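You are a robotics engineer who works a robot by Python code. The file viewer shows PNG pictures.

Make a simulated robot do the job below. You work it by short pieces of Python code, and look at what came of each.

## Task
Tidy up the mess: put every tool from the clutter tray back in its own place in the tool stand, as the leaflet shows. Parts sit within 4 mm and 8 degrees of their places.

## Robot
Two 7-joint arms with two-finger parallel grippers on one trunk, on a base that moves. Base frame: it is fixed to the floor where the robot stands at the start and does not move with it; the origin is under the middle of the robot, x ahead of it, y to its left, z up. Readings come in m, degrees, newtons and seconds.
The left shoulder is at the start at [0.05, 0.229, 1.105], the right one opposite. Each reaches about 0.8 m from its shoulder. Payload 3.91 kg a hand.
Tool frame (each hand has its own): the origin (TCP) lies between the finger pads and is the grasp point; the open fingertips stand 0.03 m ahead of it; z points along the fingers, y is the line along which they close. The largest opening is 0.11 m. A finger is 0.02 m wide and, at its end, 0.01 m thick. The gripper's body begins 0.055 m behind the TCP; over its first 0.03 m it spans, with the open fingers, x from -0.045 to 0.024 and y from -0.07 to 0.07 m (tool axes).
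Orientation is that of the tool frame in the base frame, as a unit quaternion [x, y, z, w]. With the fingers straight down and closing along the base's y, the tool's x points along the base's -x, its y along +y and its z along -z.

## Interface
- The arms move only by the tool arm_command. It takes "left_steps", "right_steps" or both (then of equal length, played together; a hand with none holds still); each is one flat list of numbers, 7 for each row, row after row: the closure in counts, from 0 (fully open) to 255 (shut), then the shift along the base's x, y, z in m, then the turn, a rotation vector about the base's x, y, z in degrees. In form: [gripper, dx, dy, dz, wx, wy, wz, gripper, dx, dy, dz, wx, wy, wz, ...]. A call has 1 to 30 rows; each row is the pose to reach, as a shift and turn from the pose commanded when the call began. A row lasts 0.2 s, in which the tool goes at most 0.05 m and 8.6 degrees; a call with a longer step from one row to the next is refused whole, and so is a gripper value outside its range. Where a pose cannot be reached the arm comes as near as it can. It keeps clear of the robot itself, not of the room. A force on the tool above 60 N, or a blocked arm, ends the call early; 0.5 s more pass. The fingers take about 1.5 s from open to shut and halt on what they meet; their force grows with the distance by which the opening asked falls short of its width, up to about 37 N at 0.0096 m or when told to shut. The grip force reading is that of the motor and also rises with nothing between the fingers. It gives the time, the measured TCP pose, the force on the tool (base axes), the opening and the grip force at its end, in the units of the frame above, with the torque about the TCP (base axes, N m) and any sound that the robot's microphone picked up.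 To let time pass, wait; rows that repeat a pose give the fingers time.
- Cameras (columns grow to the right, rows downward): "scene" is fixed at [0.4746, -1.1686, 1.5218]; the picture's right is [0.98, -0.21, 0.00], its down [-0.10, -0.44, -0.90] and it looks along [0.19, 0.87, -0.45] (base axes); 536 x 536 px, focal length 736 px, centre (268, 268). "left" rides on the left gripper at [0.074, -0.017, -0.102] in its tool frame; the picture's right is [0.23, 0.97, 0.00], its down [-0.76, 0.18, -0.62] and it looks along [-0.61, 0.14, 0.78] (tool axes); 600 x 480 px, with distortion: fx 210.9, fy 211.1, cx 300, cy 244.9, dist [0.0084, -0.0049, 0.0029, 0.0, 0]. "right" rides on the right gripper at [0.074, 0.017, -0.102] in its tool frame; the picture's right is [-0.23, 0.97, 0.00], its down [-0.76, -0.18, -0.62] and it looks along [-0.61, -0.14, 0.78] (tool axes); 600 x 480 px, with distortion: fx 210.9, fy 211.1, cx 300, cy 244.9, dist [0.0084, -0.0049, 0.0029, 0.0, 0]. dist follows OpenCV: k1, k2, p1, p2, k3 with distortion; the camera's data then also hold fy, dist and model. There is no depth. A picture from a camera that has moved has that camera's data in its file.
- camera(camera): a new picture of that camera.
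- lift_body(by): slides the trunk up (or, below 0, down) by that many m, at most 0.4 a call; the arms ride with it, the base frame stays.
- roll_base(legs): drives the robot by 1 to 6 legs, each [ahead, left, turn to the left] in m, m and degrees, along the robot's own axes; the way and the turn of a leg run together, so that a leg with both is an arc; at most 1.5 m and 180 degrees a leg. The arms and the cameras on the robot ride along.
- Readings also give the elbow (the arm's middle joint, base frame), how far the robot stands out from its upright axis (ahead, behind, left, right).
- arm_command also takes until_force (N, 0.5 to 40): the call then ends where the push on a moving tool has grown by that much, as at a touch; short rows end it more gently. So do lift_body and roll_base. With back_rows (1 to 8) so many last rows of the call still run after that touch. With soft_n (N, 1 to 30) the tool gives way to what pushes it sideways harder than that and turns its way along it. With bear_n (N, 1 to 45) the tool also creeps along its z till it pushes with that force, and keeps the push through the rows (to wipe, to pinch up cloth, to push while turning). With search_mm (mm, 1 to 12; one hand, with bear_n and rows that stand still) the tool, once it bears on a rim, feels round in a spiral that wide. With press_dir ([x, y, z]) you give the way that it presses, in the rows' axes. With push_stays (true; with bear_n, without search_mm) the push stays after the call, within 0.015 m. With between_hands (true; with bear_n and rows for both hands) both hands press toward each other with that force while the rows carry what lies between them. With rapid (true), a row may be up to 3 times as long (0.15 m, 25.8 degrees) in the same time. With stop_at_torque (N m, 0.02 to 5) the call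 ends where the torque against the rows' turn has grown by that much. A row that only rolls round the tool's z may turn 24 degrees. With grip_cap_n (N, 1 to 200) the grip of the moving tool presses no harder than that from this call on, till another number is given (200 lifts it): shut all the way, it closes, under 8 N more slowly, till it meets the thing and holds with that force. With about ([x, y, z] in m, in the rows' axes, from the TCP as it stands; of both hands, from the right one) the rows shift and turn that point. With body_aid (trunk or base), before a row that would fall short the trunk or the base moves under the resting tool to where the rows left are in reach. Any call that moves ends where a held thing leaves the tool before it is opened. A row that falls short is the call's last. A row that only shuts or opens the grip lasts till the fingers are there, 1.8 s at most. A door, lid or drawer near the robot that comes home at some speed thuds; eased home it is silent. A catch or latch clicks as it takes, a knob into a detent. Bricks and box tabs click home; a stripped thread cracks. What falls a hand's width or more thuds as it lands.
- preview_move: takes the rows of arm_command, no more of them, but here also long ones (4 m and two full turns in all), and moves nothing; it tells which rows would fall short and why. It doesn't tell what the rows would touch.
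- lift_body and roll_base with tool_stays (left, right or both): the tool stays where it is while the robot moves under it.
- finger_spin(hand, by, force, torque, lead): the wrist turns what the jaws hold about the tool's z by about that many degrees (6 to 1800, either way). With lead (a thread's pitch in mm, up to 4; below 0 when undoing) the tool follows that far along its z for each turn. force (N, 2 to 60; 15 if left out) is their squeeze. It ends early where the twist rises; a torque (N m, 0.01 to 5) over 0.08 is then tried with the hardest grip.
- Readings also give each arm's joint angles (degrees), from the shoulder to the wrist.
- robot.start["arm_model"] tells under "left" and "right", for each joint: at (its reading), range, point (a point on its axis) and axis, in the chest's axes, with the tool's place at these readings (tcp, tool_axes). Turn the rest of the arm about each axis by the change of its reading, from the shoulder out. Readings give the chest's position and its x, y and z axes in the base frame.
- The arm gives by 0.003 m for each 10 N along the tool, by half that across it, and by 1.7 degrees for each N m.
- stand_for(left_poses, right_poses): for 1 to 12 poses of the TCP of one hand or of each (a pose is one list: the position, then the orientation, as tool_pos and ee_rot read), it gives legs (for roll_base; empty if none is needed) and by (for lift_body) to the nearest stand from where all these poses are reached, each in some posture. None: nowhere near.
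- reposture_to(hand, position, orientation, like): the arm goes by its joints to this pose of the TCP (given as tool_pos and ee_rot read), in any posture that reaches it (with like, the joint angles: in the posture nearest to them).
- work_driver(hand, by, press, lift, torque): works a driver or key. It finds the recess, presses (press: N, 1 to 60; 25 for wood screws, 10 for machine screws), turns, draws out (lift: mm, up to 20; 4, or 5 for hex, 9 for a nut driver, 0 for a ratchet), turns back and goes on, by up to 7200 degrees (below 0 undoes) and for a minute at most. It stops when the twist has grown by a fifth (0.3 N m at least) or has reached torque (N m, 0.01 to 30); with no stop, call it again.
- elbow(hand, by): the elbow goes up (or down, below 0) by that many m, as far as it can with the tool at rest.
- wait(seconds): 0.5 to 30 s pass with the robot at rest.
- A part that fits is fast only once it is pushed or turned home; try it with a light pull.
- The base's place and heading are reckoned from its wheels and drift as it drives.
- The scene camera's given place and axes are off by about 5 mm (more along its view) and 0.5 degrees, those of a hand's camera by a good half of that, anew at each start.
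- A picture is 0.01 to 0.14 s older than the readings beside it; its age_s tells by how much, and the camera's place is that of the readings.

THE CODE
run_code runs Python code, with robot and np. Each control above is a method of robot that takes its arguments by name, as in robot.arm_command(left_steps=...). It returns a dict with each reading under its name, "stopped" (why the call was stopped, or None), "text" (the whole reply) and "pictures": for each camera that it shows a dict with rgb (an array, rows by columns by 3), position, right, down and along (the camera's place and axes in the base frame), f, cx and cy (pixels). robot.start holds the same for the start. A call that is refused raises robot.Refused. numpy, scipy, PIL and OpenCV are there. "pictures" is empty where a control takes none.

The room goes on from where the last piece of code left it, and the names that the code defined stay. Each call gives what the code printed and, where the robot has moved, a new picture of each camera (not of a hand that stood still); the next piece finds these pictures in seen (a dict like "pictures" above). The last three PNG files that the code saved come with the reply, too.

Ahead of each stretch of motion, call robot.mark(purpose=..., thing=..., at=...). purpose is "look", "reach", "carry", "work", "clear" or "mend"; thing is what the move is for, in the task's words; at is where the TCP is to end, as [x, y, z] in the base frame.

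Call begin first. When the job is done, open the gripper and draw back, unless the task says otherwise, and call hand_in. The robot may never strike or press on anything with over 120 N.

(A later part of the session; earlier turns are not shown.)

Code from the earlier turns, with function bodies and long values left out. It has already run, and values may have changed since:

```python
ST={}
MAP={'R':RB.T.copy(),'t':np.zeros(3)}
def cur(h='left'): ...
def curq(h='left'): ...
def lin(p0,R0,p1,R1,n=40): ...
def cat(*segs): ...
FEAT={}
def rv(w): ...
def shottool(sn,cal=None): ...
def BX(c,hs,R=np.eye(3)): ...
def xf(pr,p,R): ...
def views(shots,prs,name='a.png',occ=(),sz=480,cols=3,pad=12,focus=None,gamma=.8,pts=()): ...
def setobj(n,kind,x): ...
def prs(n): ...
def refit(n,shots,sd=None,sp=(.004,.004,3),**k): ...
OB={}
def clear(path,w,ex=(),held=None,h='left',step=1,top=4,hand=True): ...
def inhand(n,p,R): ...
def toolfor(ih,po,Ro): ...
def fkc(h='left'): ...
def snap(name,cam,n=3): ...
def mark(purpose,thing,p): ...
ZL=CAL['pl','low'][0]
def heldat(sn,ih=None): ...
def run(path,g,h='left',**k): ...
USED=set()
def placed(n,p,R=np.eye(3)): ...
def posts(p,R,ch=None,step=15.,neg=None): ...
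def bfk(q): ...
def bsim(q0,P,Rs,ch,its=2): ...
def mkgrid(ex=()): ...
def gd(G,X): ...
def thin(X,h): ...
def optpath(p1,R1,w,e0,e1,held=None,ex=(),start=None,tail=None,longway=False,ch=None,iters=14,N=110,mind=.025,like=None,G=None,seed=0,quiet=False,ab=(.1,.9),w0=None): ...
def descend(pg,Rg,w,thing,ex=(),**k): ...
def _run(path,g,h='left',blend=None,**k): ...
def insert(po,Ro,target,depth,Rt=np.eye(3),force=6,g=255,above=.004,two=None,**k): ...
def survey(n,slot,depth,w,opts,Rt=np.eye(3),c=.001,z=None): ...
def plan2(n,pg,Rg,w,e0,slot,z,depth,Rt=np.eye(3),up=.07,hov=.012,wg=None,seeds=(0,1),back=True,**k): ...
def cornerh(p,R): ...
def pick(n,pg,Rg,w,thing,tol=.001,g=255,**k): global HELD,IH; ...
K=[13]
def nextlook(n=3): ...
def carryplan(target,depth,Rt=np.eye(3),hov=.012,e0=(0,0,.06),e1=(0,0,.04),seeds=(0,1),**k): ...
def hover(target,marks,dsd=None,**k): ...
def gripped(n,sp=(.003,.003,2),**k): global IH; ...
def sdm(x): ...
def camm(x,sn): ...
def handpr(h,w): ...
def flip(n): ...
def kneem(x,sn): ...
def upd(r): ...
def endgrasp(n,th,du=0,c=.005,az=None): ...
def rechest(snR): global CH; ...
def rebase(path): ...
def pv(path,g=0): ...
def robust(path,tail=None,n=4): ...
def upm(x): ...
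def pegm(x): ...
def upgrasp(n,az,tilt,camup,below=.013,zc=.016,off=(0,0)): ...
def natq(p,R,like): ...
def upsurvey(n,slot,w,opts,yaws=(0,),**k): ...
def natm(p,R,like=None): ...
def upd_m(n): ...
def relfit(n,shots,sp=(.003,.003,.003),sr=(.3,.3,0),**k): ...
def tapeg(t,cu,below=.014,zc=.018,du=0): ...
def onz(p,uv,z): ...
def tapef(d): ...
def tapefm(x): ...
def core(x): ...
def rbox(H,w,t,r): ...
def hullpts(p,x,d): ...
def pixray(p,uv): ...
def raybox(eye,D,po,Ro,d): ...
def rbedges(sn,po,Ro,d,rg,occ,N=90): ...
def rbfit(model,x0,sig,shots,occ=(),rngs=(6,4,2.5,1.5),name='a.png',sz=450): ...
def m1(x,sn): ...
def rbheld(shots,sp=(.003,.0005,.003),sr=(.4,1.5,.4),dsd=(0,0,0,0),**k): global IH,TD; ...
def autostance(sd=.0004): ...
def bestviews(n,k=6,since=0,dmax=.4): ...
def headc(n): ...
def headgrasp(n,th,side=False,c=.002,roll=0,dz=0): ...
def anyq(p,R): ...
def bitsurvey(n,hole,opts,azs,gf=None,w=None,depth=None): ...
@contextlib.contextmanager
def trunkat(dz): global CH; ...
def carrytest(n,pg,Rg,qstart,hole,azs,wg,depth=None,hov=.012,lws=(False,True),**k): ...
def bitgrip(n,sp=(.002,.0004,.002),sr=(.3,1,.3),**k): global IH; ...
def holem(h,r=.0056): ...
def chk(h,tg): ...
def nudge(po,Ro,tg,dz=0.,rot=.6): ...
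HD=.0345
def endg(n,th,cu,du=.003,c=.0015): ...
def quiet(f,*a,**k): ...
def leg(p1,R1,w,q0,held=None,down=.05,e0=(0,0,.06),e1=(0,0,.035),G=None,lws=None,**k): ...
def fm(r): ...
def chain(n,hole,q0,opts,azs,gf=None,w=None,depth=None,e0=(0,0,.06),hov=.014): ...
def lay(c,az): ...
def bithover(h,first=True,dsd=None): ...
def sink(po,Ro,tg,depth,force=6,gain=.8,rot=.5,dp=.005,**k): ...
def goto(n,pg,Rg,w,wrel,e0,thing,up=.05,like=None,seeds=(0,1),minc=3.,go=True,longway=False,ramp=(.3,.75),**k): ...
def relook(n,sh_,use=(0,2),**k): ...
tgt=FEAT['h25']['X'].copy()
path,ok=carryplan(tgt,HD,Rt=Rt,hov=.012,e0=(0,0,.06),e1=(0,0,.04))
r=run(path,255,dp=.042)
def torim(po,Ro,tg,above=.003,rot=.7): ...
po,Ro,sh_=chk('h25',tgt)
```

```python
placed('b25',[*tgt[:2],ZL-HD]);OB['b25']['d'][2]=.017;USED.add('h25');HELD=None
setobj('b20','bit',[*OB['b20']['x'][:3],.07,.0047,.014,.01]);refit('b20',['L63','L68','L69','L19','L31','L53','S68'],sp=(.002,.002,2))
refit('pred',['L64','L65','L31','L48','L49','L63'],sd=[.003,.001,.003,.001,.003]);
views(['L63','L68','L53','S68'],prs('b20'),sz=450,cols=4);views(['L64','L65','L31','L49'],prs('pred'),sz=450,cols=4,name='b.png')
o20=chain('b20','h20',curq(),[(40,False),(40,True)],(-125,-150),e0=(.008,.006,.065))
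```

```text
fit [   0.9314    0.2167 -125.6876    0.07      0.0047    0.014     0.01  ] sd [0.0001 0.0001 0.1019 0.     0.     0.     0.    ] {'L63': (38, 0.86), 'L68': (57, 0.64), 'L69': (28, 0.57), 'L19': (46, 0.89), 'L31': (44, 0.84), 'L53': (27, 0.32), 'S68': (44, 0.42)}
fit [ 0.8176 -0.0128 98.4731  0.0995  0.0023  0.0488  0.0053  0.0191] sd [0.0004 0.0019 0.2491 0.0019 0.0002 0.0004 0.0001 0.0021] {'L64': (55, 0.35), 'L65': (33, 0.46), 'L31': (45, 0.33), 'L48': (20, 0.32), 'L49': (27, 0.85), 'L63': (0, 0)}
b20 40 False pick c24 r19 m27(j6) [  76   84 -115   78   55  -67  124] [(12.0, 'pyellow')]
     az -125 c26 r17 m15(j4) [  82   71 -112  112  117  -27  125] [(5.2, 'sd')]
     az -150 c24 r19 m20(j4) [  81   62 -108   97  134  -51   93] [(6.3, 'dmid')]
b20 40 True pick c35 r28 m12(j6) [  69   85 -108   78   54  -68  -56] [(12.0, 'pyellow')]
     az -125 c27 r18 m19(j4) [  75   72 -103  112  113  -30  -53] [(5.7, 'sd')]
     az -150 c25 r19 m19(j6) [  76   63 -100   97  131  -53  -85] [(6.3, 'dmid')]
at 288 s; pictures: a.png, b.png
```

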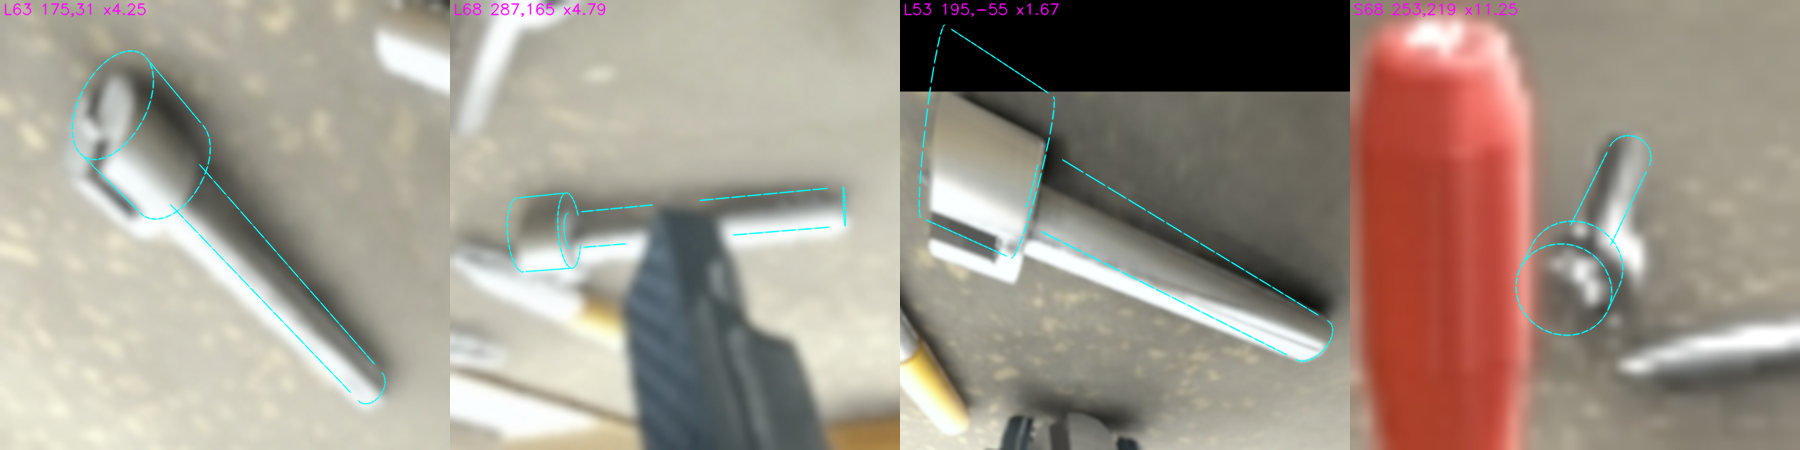

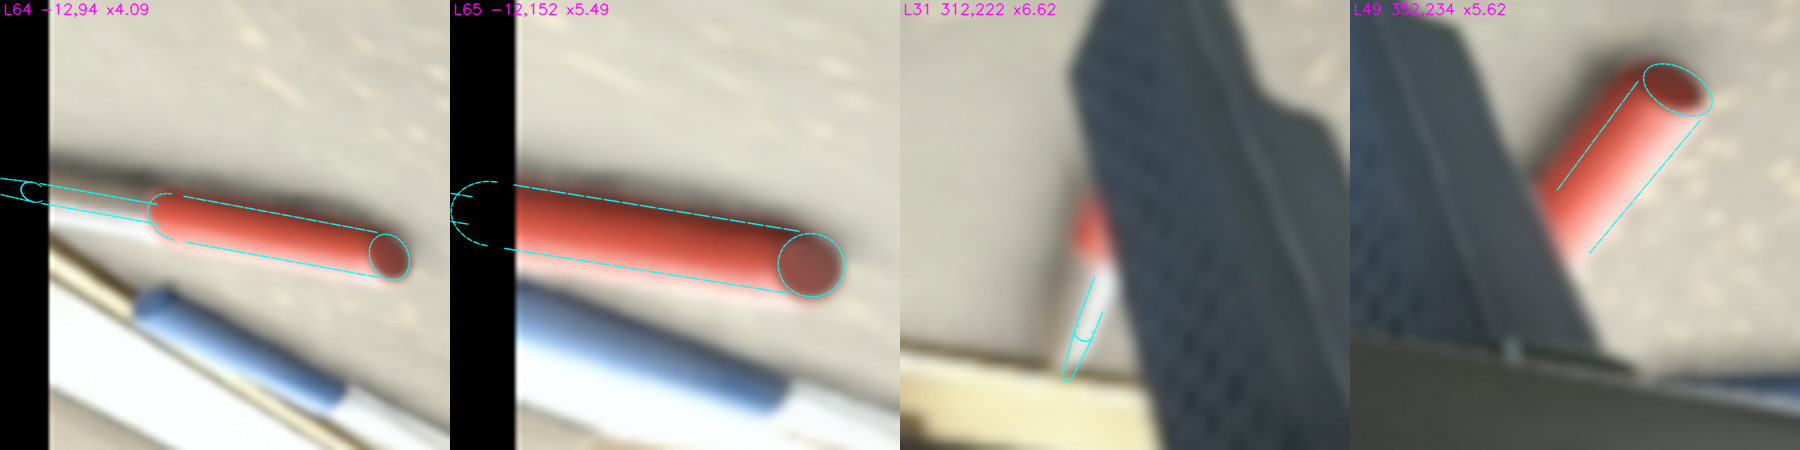

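```python
setobj('b20','bit',[.9318,.2172,-121.8,.07,.0047,.014,.01]);refit('b20',['L63','L68','L19','L53','S68'],sp=(.001,.001,1),rngs=(2.5,2,1.5))
setobj('pred','punch',[.8170,-.009,98.4,.098,.0058,.048,.0065,.018])
views(['L63','L68','L53','S68'],prs('b20'),sz=450,cols=4)
o20=chain('b20','h20',curq(),[(46,False)],(-108,-118),e0=(.008,.006,.065))
pg,Rg=headgrasp('b20',46,False,c=.003);print(clear((pg,Rg),.034,ex=['b20'],top=5))
for az in (-108,-118): print(clear(toolfor(inhand('b20',pg,Rg),FEAT['h20']['X']-[0,0,HD],Rz(np.array(az+90.))),.032,ex=['b20'],top=5))
```

```text
fit [   0.932     0.2176 -121.5008    0.07      0.0047    0.014     0.01  ] sd [0.0001 0.0001 0.0808 0.     0.     0.     0.    ] {'L63': (55, 1.08), 'L68': (51, 0.65), 'L19': (54, 0.73), 'L53': (55, 0.33), 'S68': (47, 0.58)}
b20 46 False pick c25 r19 m19(j6) [  77   79 -119   75   54  -72  130] [(9.8, 'pyellow')]
     az -108 c65 r20 m-11(j7) [  81   72 -110  122   70  -28  183] [(21.7, 'dsm')]
     az -118 c24 r19 m16(j7) [  86   70 -114  117   93  -28  155] [(18.6, 'dmid')]
[(3.0, 'table', 0, (10, -27, 30)), (10.6, 'pyellow', 0, (10, -32, 3)), (25.0, 'pred', 0, (91, -7, -102)), (37.7, 'pblue', 0, (85, -32, -102)), (37.8, 'rim', 0, (99, -16, -115))]
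[(20.8, 'dsm', 0, (-10, -31, -11)), (22.4, 'dmid', 0, (3, -31, 3)), (28.6, 'stand', 0, (-10, -26, 30)), (30.4, 'b25', 0, (10, -16, 30)), (34.1, 'pegs', 0, (-3, -26, 30))]
[(18.4, 'dmid', 0, (-4, -31, 3)), (23.2, 'dsm', 0, (-10, -31, -19)), (26.8, 'b25', 0, (10, -26, 30)), (28.6, 'stand', 0, (-10, -26, 30)), (28.8, 'sd', 0, (-45, -18, -181))]
at 288 s; pictures: a.png
```

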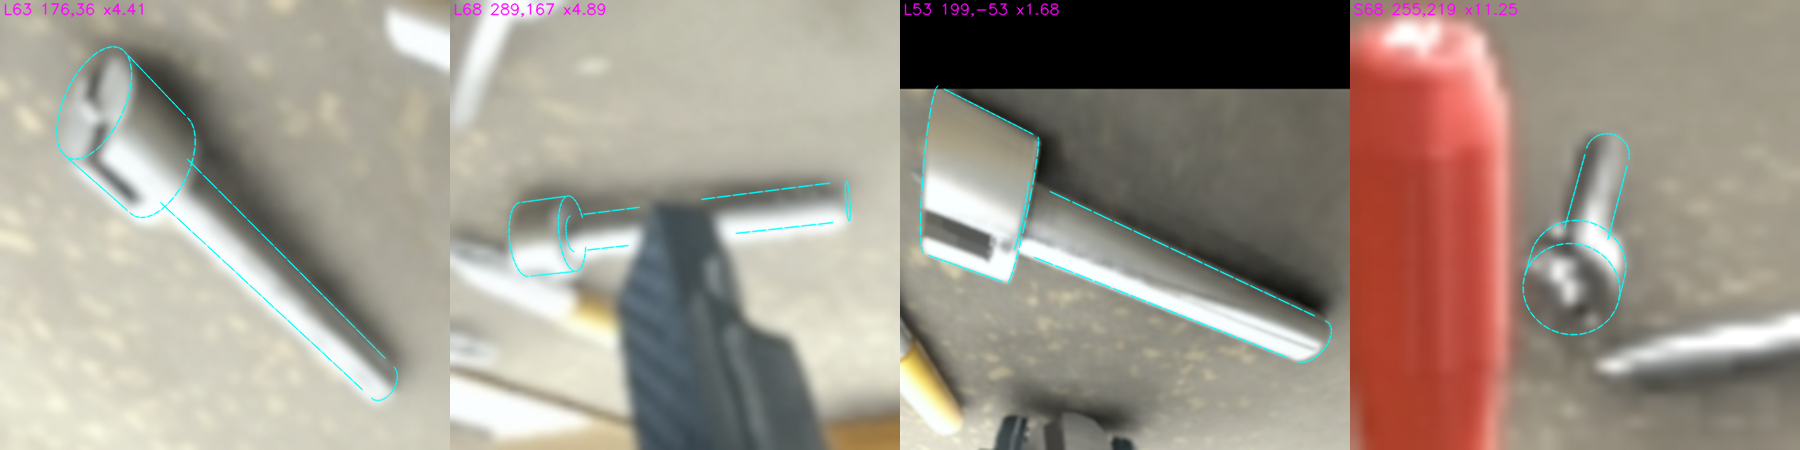

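```python
Rt=Rz(np.array(-31.))
path,sh_=goto('b20',pg,Rg,.034,.035,[.008,.006,.065],'25 mm Forstner bit')
if sh_: relook('b20',sh_,use=(0,),rngs=(3,2,1.5))
```

```text
cost 23.9 rows 18 endq [  78.   79. -120.   75.   54.  -72.  130.] margin [65. 58. 27. 48. 35. 13. 42.] mid clear 42 arm 22 ikerr 0.7 zmax 1.05
cost 24.0 rows 18 endq [  76.   79. -117.   75.   53.  -72.  130.] margin [67. 58. 30. 47. 35. 17. 42.] mid clear 39 arm 22 ikerr 0.7 zmax 1.05
[(3.9, 'b25', 2, (3, 18, 30)), (14.6, 'dbig', 0, (-10, -32, 3)), (16.8, 'dsm', 0, (-45, 24, -60))] [(36.5, 'sd', 20, (-10, 23, 30)), (39.1, 'b20', 88, (10, 18, 30))] every row is in reach
[[0.556, -0.304, 0.88], [0.589, -0.283, 0.941], [0.645, -0.242, 0.98], [0.697, -0.191, 1.013], [0.733, -0.136, 1.041], [0.762, -0.079, 1.047], [0.792, -0.024, 1.02], [0.822, 0.031, 0.977], [0.852, 0.083, 0.936], [0.876, 0.125, 0.903]]
t 292.4  | p [0.8858 0.139  0.8688] F [0.5 0.5 0.3] T [ 0.    0.01 -0.01] open 0.0352 gf 0.1 q [  72.   85. -104.   81.   50.  -80.  124.] elb [0.63 0.21 1.15]
  err mm [ 1.5 -1.4 -1.1] deg [ 0.15 -0.06 -0.87] cmd-fk [-1.5  1.4  1.1] trunk 0.112
read-fk [-0.2  0.3  1.3]
fit [   0.9305    0.2182 -121.1009    0.07      0.0047    0.014     0.01  ] sd [0.0003 0.0003 0.21   0.     0.     0.     0.    ] {'L73': (56, 0.4)}
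[-1.5  0.6  0.4]
at 292 s; pictures: scene, left, a.png
```

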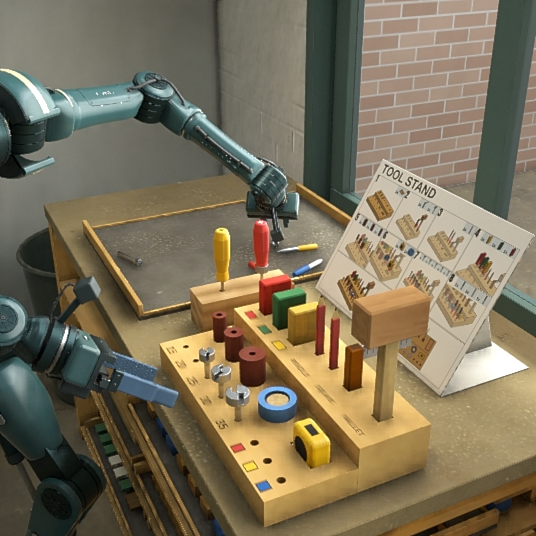

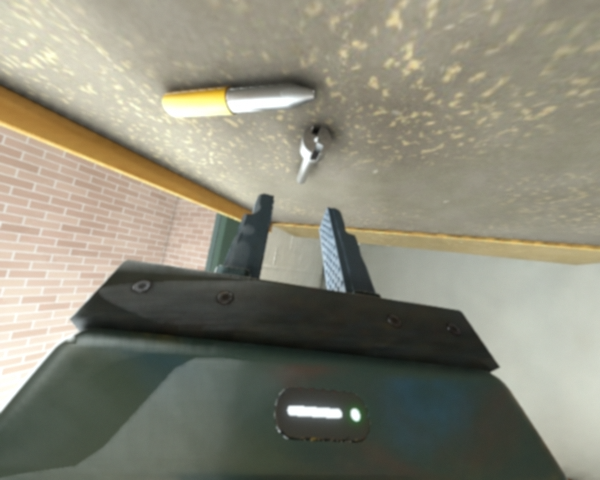

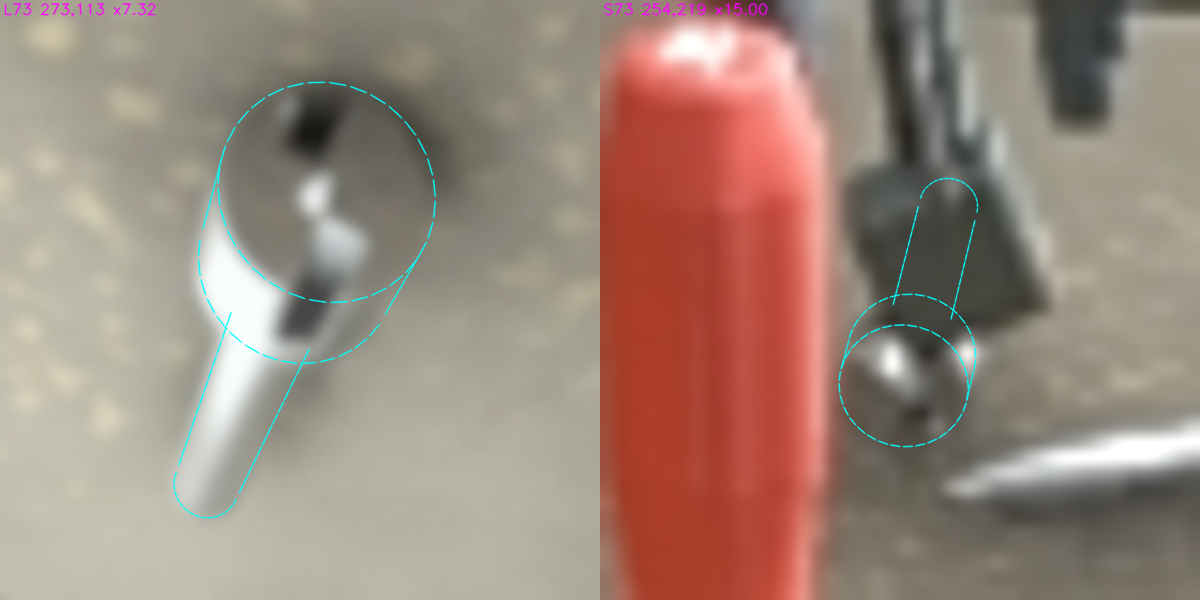

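```python
pg,Rg=headgrasp('b20',46,False,c=.003);pg=pg-Rg[:,1]*.0005
pick('b20',pg,Rg,.034,'20 mm Forstner bit',tol=.0012)
sn=bitgrip('b20',sp=(.0012,.0004,.0012),sr=(.1,.3,.1))
tgt=FEAT['h20']['X'].copy()
path,ok=carryplan(tgt,HD,Rt=Rt,hov=.012,e0=(0,0,.06),e1=(0,0,.04));print(ok,path[0][::10].round(3).tolist())
```

```text
[(6.5, 'b20', 68, (10, 17, 30)), (12.3, 'pyellow', 76, (10, -32, 3)), (26.9, 'pred', 76, (91, -7, -102)), (38.9, 'pblue', 76, (85, -32, -102))]

  err mm [-0.3 -0.9 -0.2] deg [ 0.27 -0.12 -0.32] cmd-fk [-0.5  1.5  0.7] trunk 0.108
  corner above floor 2.9 F [ 0.4  0.1 -0.4]
t 294.1  | p [0.8836 0.139  0.8195] F [-0.7  0.3  0.9] T [-0.02  0.   -0.01] open 0.0183 gf 36.9 q [  66.   80. -106.   75.   51.  -74.  130.] elb [0.64 0.19 1.14]
  corner above floor 3.2
read-fk [0.4 0.  0.8] ih [-0.0447  0.      0.085 ]
shift [ 0.8 -0.1  0.7] turn [0.  0.2 0. ] d [70.   4.7 14.  10. ] | end [0.9313 0.2177 0.7909] axis [-0.52  -0.851  0.079] yaw -31.4
cost 22.2 rows 17 endq [  76.   71. -102.  115.   95.  -34.  148.] margin [80. 41. 41. 15. 55. 23. 21.] mid clear 41 arm 30 ikerr 0.6 zmax 1.00
cost 22.2 rows 17 endq [  77.   71. -103.  115.   95.  -33.  148.] margin [77. 45. 41. 15. 56. 17. 21.] mid clear 40 arm 30 ikerr 0.7 zmax 1.02
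[(11.8, 'pyellow', 0, (10, -24, 3)), (19.7, 'stand', 117, (-44, -5, 86)), (24.4, 'pred', 0, (91, -7, -102)), (36.8, 'b25', 117, (-26, -3, 70))]
every row is in reach
True [[0.883, 0.139, 0.819], [0.868, 0.136, 0.865], [0.832, 0.126, 0.893], [0.784, 0.108, 0.914], [0.736, 0.08, 0.938], [0.69, 0.045, 0.962], [0.648, 0.005, 0.982], [0.613, -0.037, 0.993], [0.585, -0.082, 0.996], [0.566, -0.133, 0.992], [0.556, -0.187, 0.981], [0.552, -0.23, 0.96]]
at 294 s; pictures: scene, left, a.png
```

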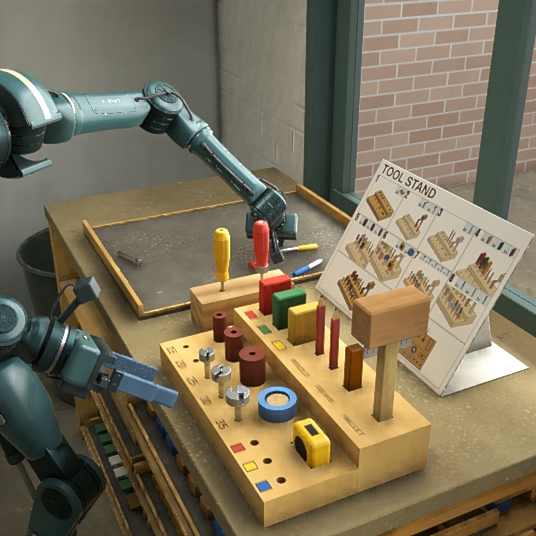

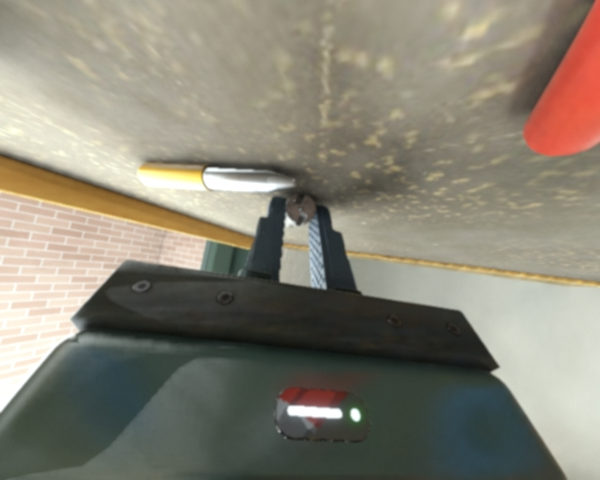

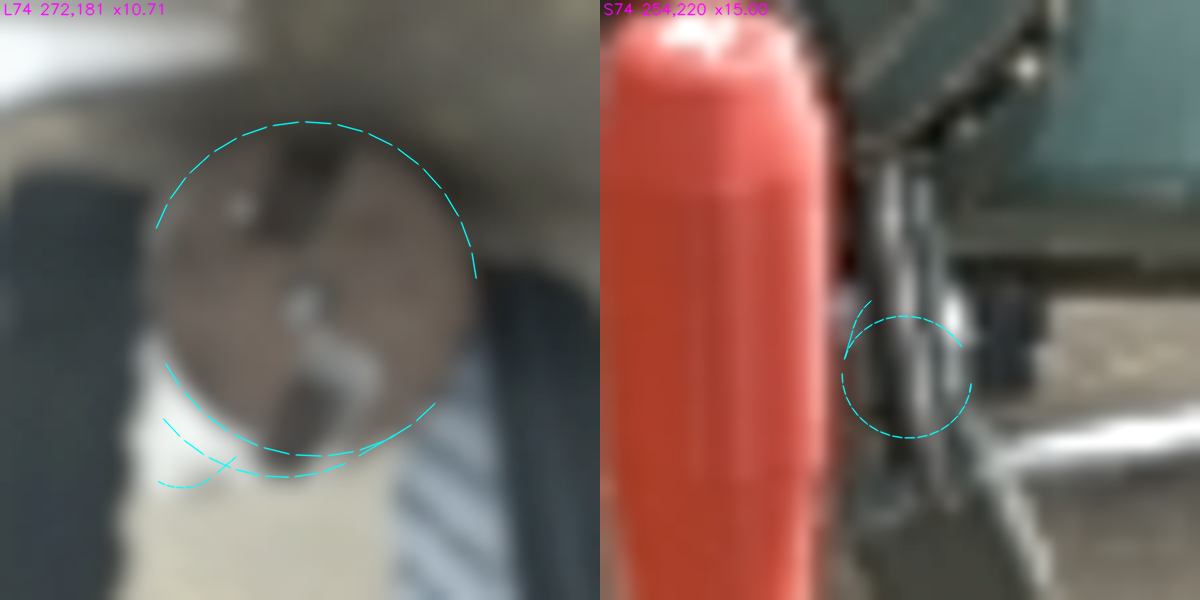

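```python
mark('carry','20 mm Forstner bit',path[0][-1]-[0,0,.012+HD])
r=run(path,255,dp=.042);assert not r['stopped']
po,Ro,sh_=bithover('h20')
```

```text
t 298.0  | p [ 0.5497 -0.2483  0.9293] F [-0.4  0.3  0.5] T [ 0.   -0.03  0.02] open 0.0182 gf 37.1 q [ 80.  73. -98. 118.  97. -40. 151.] elb [0.65 0.14 1.15]
  err mm [-1.6 -3.1 -1.4] deg [ 0.22  0.01 -0.4 ] cmd-fk [1.6 3.1 1.4] trunk 0.108
  R75 6 marks, rms 0.09 corr [ 0.1 -0.8  0.4 -0.8 -0.9 -0.8]
L75 no marks
shift [-1.2 -0.5  0.4] turn [-0.3 -1.1 -0.4] d [70.   4.7 14.  10. ] | end [ 0.5398 -0.2632  0.8333] axis [-0.003 -0.025  1.   ] yaw -31.3
off [-0.8 -0.8  9.4]
at 298 s; pictures: scene, left, a.png, b.png
```

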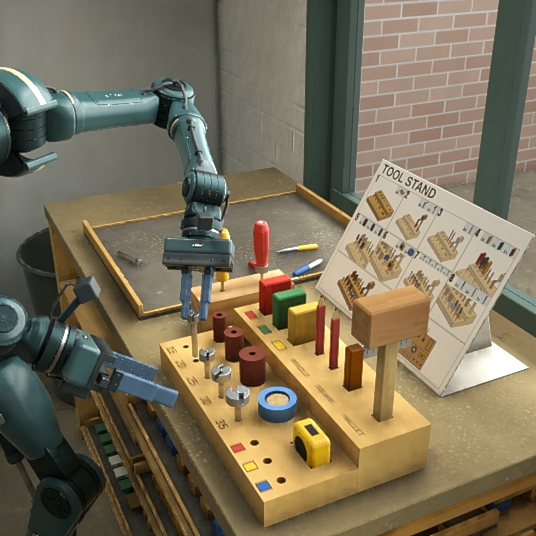

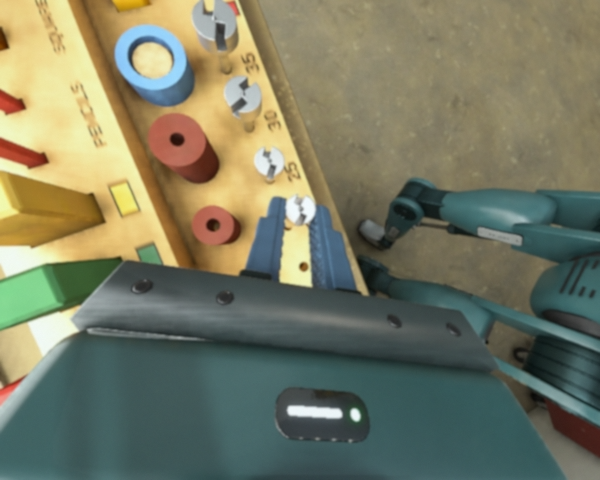

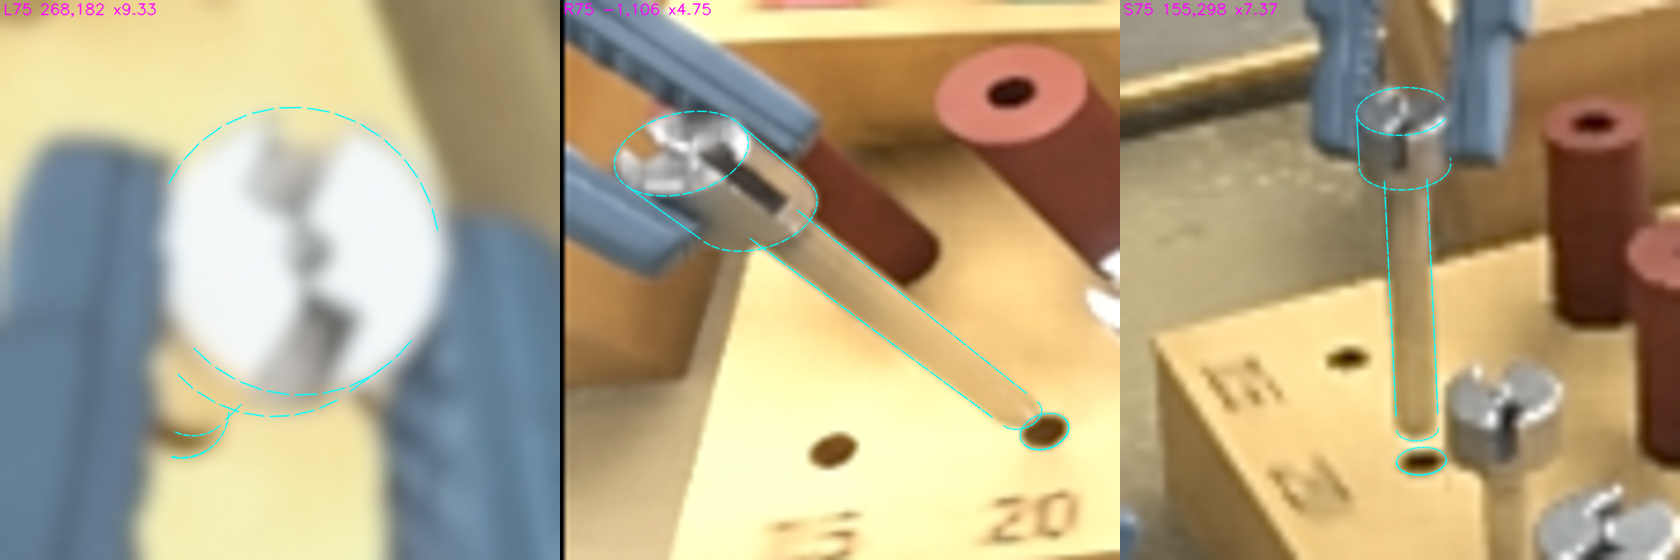

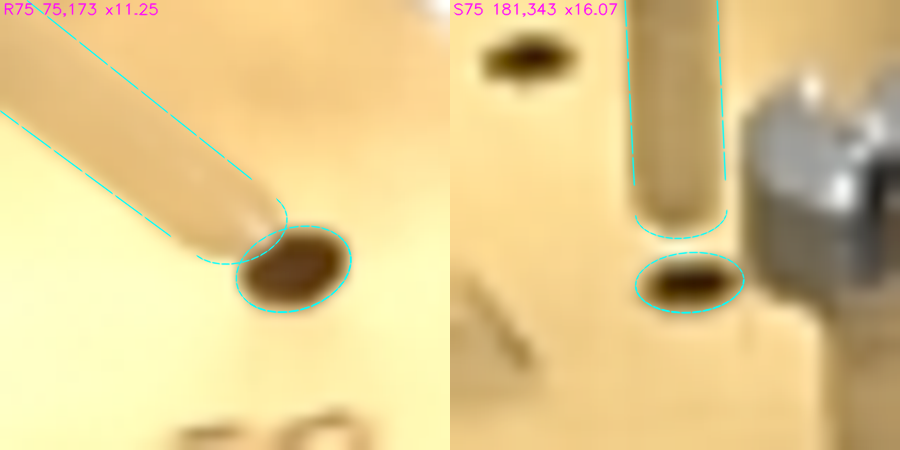

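```python
torim(po+[0,.0004,0],Ro,tgt,above=.002,rot=.5)
po,Ro,sh_=bithover('h20',first=False)
views(sh_,heldat(sh_[0])+holem('h20'),sz=450,focus=[BX(tgt+[0,0,.002],[.008,.008,.004])],pad=4,name='b.png')
```

```text
err mm [ 0.5 -0.2  0.1] deg [-0.19 -0.25 -0.07] cmd-fk [1.1 3.3 1.3] trunk 0.108
  R76 6 marks, rms 0.07 corr [ 0.  -1.   0.3 -0.9 -0.6 -0.9]
shift [-0.3 -0.1 -0. ] turn [-0.3  1.3 -0.3] d [70.   4.7 14.  10. ] | end [ 0.5403 -0.2643  0.8261] axis [0.012 0.005 1.   ] yaw -31.4
off [-0.3 -1.9  2.1]
at 299 s; pictures: scene, left, a.png, b.png
```

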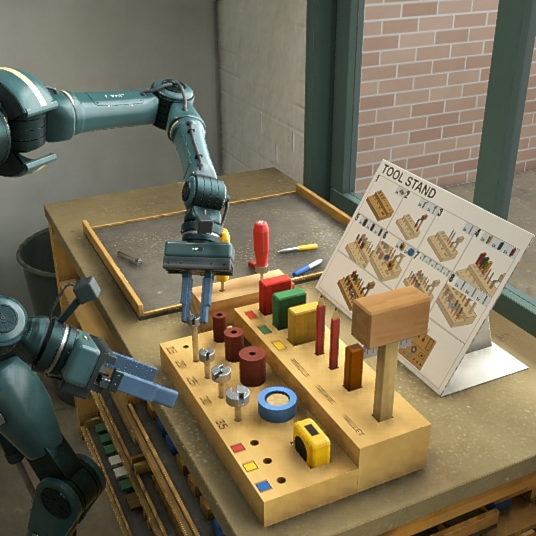

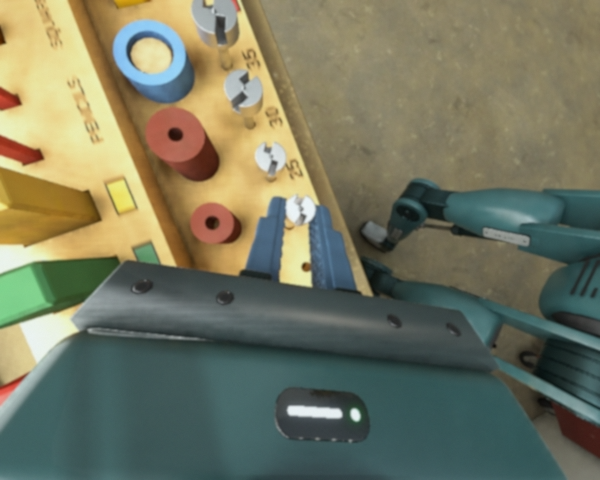

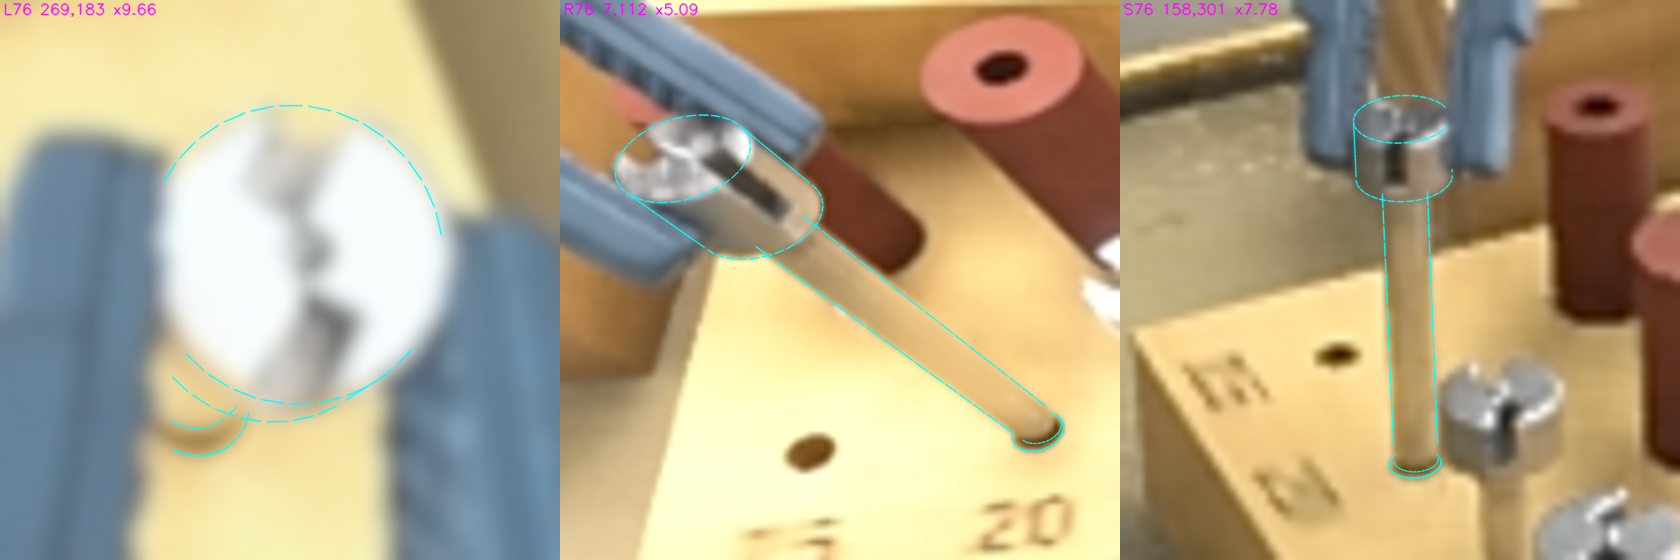

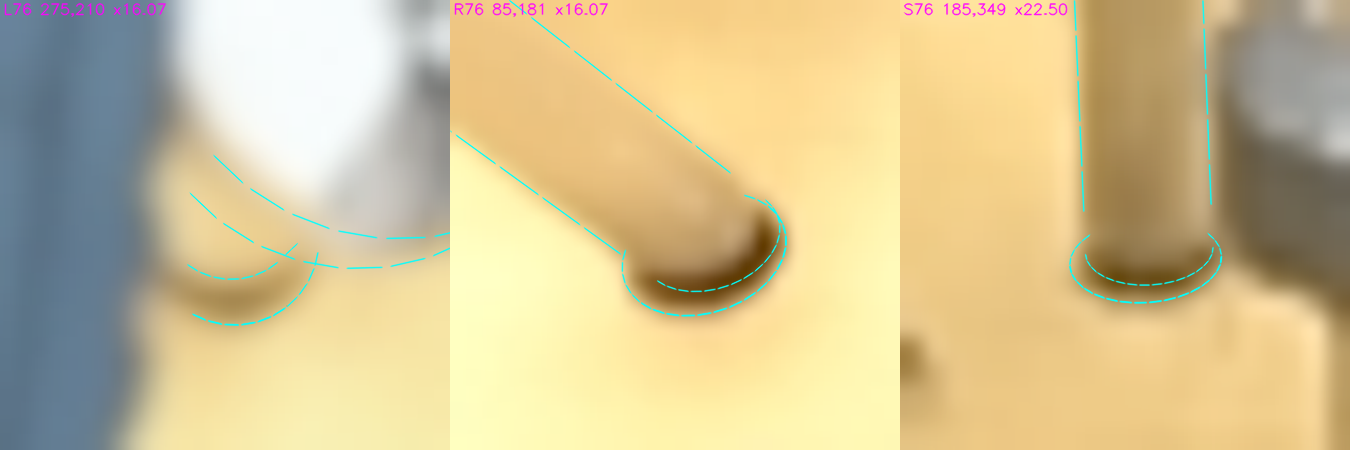

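```python
pe_=np.array([tgt[0]+.0001,tgt[1]-.0008,po[2]+.0005])
e=sink(pe_,Ro,tgt,HD+.0008,force=7,rot=.3,gain=1.)
po,Ro,sh_=chk('h20',tgt)
```

```text
t 300.8  | p [ 0.5506 -0.2435  0.8874] F [1.2 0.7 3.8] T [ 0.05 -0.02  0.01] open 0.0182 gf 37.2 q [  74.   71. -100.  115.   95.  -33.  147.] elb [0.66 0.14 1.14]
  end rel. to rim [  1.2   0.4 -33.5] F [1.2 0.7 3.8]
  R77 6 marks, rms 0.07 corr [ 0.1 -0.8  0.4 -0.8 -0.8 -0.9]
shift [0.3 0.8 0.1] turn [-0.5 -0.5 -0.3] d [70.   4.7 14.  10. ] | end [ 0.5403 -0.262   0.79  ] axis [ 0.015 -0.007  1.   ] yaw -31.4
[ -0.3   0.4 -34. ]
at 301 s; pictures: scene, left, a.png
```

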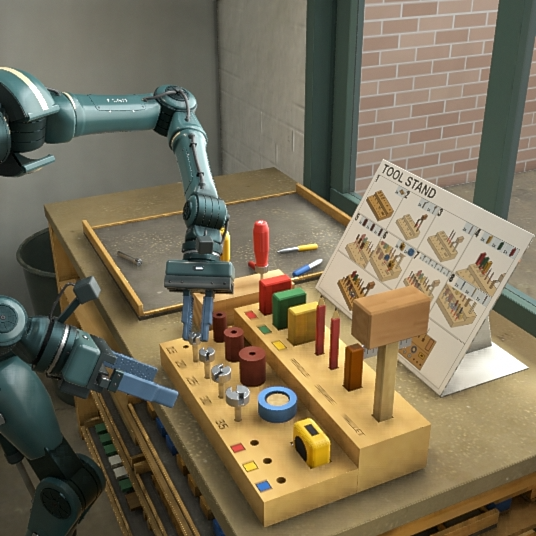

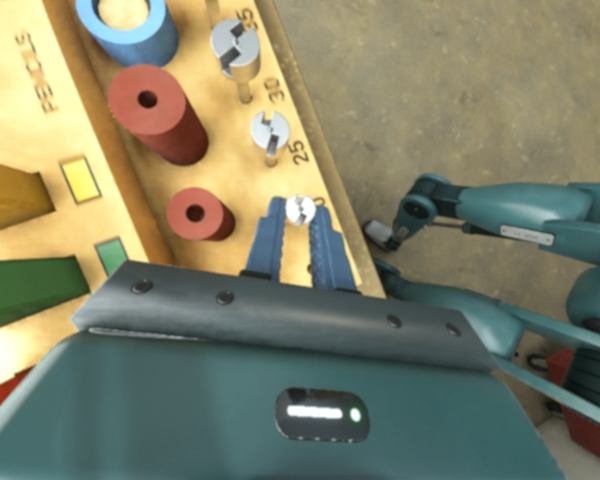

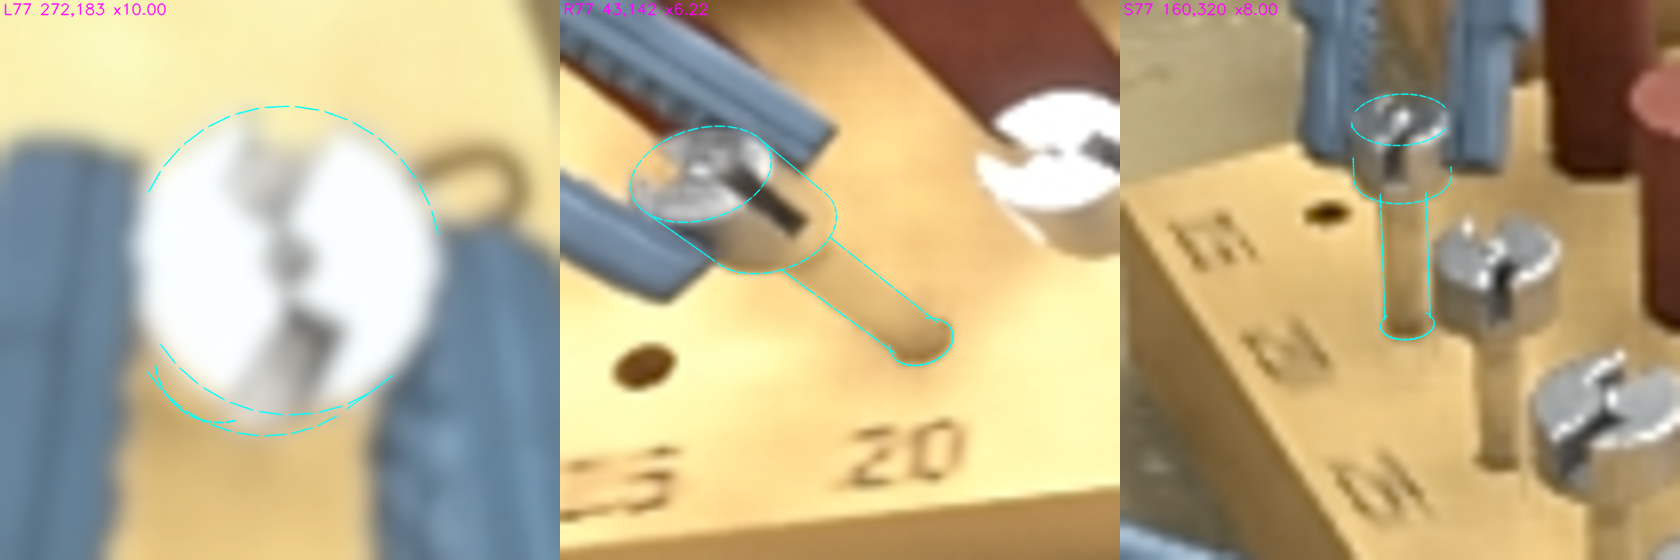

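```python
placed('b20',[*tgt[:2],ZL-HD]);OB['b20']['d'][2]=.017;USED.add('h20');HELD=None
setobj('b15','bit',[*OB['b15']['x'][:3],.0695,.0047,.014,.0075])
o15=chain('b15','h15',curq(),[(44,True),(50,True)],(-108,-116),e0=(.003,.008,.065))
pg,Rg=headgrasp('b15',48,True,c=.0015)
for az in (-108,-116): print(clear(toolfor(inhand('b15',pg,Rg),FEAT['h15']['X']-[0,0,HD],Rz(np.array(az+90.))),.027,ex=['b15'],top=4))
print((Rg.T@(headc('b15')-pg)*1e3).round(1))
```

```text
b15 44 True pick c26 r21 m14(j6) [  63   98 -116  118   73  -86   11] [(24.9, 'rim')]
     az -108 c22 r18 m12(j4) [  71   83 -105  126   73  -21   -9] [(21.4, 'dsm')]
     az -116 c21 r17 m14(j4) [  75   82 -108  122   96  -24  -36] [(7.7, 'sd')]
b15 50 True pick c27 r21 m12(j6) [  62   93 -116  115   76  -91   12] [(25.2, 'rim')]
     az -108 c22 r17 m12(j4) [  72   81 -102  127   71  -31   -4] [(21.5, 'dsm')]
     az -116 c21 r17 m13(j6) [  76   80 -105  123   86  -31  -24] [(17.9, 'dsm')]
[(20.8, 'dsm', 0, (3, 28, 3)), (27.4, 'sd', 0, (24, 60, -109)), (28.3, 'stand', 0, (10, -24, 30)), (29.3, 'b20', 0, (-10, 13, 30))]
[(16.2, 'sd', 0, (33, 35, -165)), (17.4, 'dsm', 0, (10, 28, 3)), (26.8, 'b20', 0, (-10, 24, 30)), (28.3, 'stand', 0, (10, -24, 30))]
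[-5.8 -0.  25.3]
at 301 s; pictures: none, as the robot has not moved
```

```python
pg,Rg=headgrasp('b15',46,True,c=.0015);Rt=Rz(np.array(-19.))
path,sh_=goto('b15',pg,Rg,.028,.03,[.003,.008,.065],'20 mm Forstner bit',up=.045)
if sh_: relook('b15',sh_,use=(0,2),rngs=(3,2,1.5))
```

```text
cost 25.7 rows 21 endq [  62.   96. -115.  117.   74.  -88.   12.] margin [87. 42. 32. 18. 41. 15. 24.] mid clear 39 arm 30 ikerr 0.9 zmax 0.98
cost 25.6 rows 21 endq [  62.   96. -115.  117.   74.  -88.   12.] margin [88. 42. 32. 18. 43. 13. 24.] mid clear 39 arm 30 ikerr 1.3 zmax 0.97
[(4.1, 'b20', 0, (3, 15, 30)), (18.2, 'dmid', 0, (-4, -30, 3)), (26.0, 'dsm', 0, (-10, -30, -19))] [(31.3, 'sd', 6, (-45, -24, -60)), (37.2, 'b15', 88, (-10, 15, 30))] every row is in reach
[[0.552, -0.245, 0.885], [0.553, -0.217, 0.942], [0.552, -0.164, 0.967], [0.549, -0.109, 0.972], [0.546, -0.059, 0.966], [0.548, -0.011, 0.952], [0.555, 0.04, 0.933], [0.565, 0.09, 0.913], [0.574, 0.138, 0.901], [0.58, 0.175, 0.889]]
t 306.2  | p [0.5814 0.1875 0.8637] F [ 0.5 -0.7 -0.2] T [ 0.01  0.02 -0.01] open 0.0285 gf 0.1 q [  63.  103. -108.  124.   75.  -96.    9.] elb [0.58 0.28 1.19]
  err mm [-0.3 -1.7  1. ] deg [ 0.08 -0.18 -0.85] cmd-fk [ 0.3  1.7 -1. ] trunk 0.105
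read-fk [0.2 0.9 0.6]
fit [  0.5527   0.2751 -71.8115   0.0695   0.0047   0.014    0.0075] sd [0.0002 0.0002 0.2434 0.     0.     0.     0.    ] {'L78': (66, 0.48), 'S78': (70, 0.38)}
[ 0.8  1.  -0.8]
at 306 s; pictures: scene, left, a.png
```

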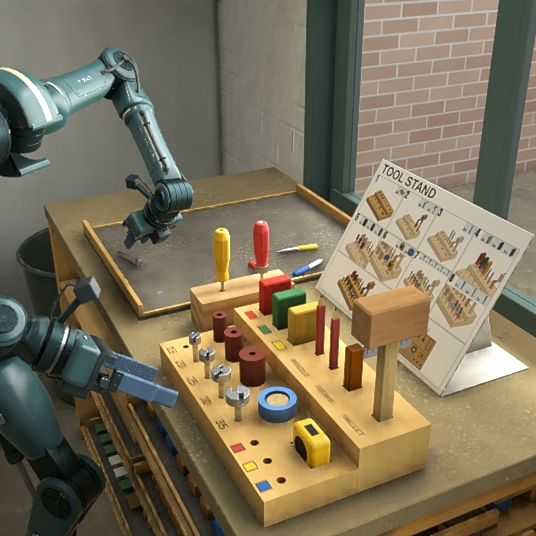

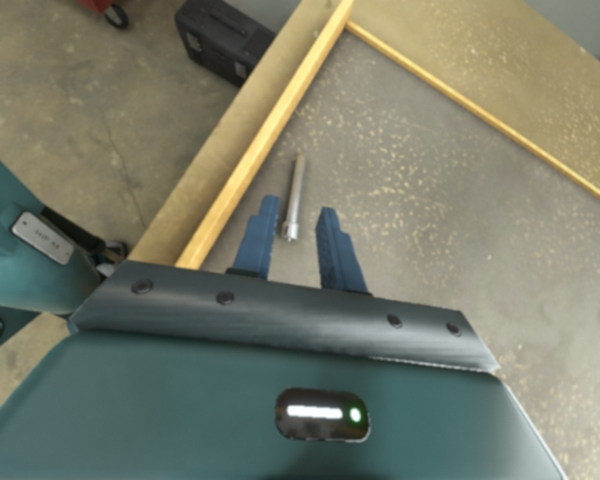

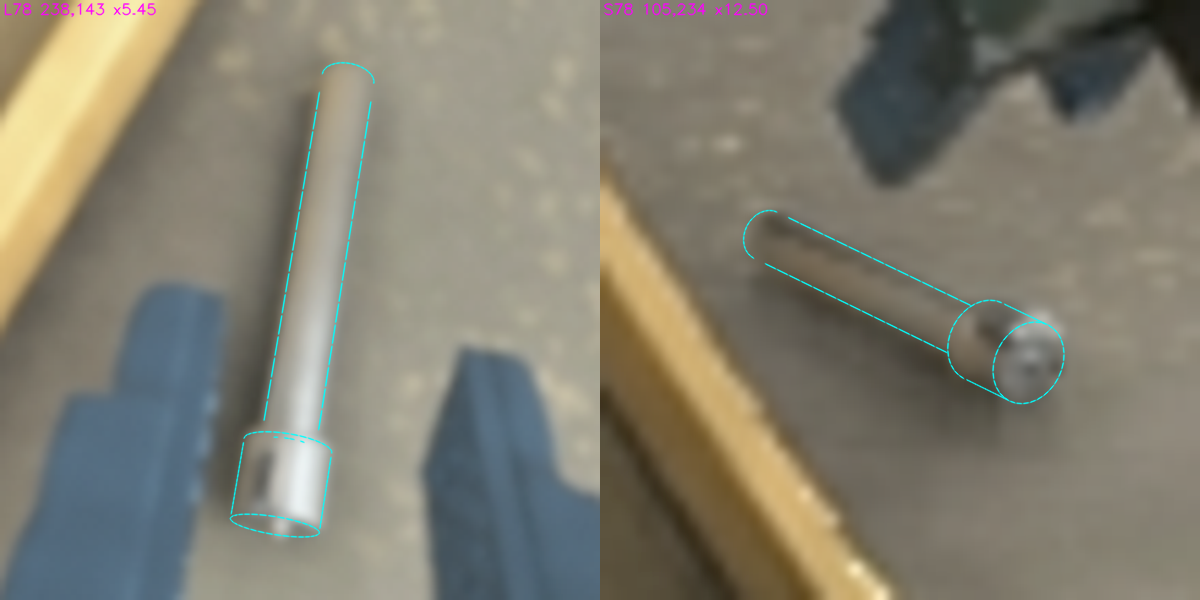

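```python
pg,Rg=headgrasp('b15',46,True,c=.0028)
r=descend(pg,Rg,.028,'15 mm Forstner bit',ex=['table'],quiet=True);print(r['stopped'],'corner %.1f'%(cornerh(*fkc())*1e3),(MAP['R']@ST['left_force']).round(1),'read-fk',((cur()[0]-fkc()[0])*1e3).round(1))
K[0]+=1;sn='L%d'%K[0];snap(sn,'left',4);snap('S%d'%K[0],'scene',4)
x=relfit('b15',[sn],sp=(.002,.002,.001),sr=(.3,.3,1));print(((x[:3]-OB['b15']['p'])*1e3).round(1))
tp,tR=shottool(sn);Rb_=rv(np.radians(x[3:6]))@OB['b15']['R'];print('head centre in tool',(tR.T@(x[:3]+Rb_[:,2]*.0765-tp)*1e3).round(1))
views([sn,'S%d'%K[0]],upd_m('b15')(x)+xf(handpr('left',ST['left_opening'])[:4],tp,tR),sz=750,cols=2,focus=prs('b15'),pad=20)
```

```text
[(6.5, 'b15', 72, (-10, 14, 30)), (25.4, 'rim', 76, (10, -24, 30))]

  err mm [0.2 0.1 0.4] deg [ 0.11 -0.28  0.  ] cmd-fk [-0.1  0.8 -0.9] trunk 0.105
None corner 3.2 [-0.6 -0.7 -0.2] read-fk [0.3 0.2 0.1]
fit [ 0.5532  0.2756  0.7914 -0.0292 -0.0094  0.049 ] sd [0.0002 0.0003 0.0008 0.2902 0.299  0.2024] {'L79': (49, 0.3)}
[ 0.4  0.5 -0.8]
head centre in tool [-7.2  0.3 27.4]
at 307 s; pictures: scene, left, a.png
```

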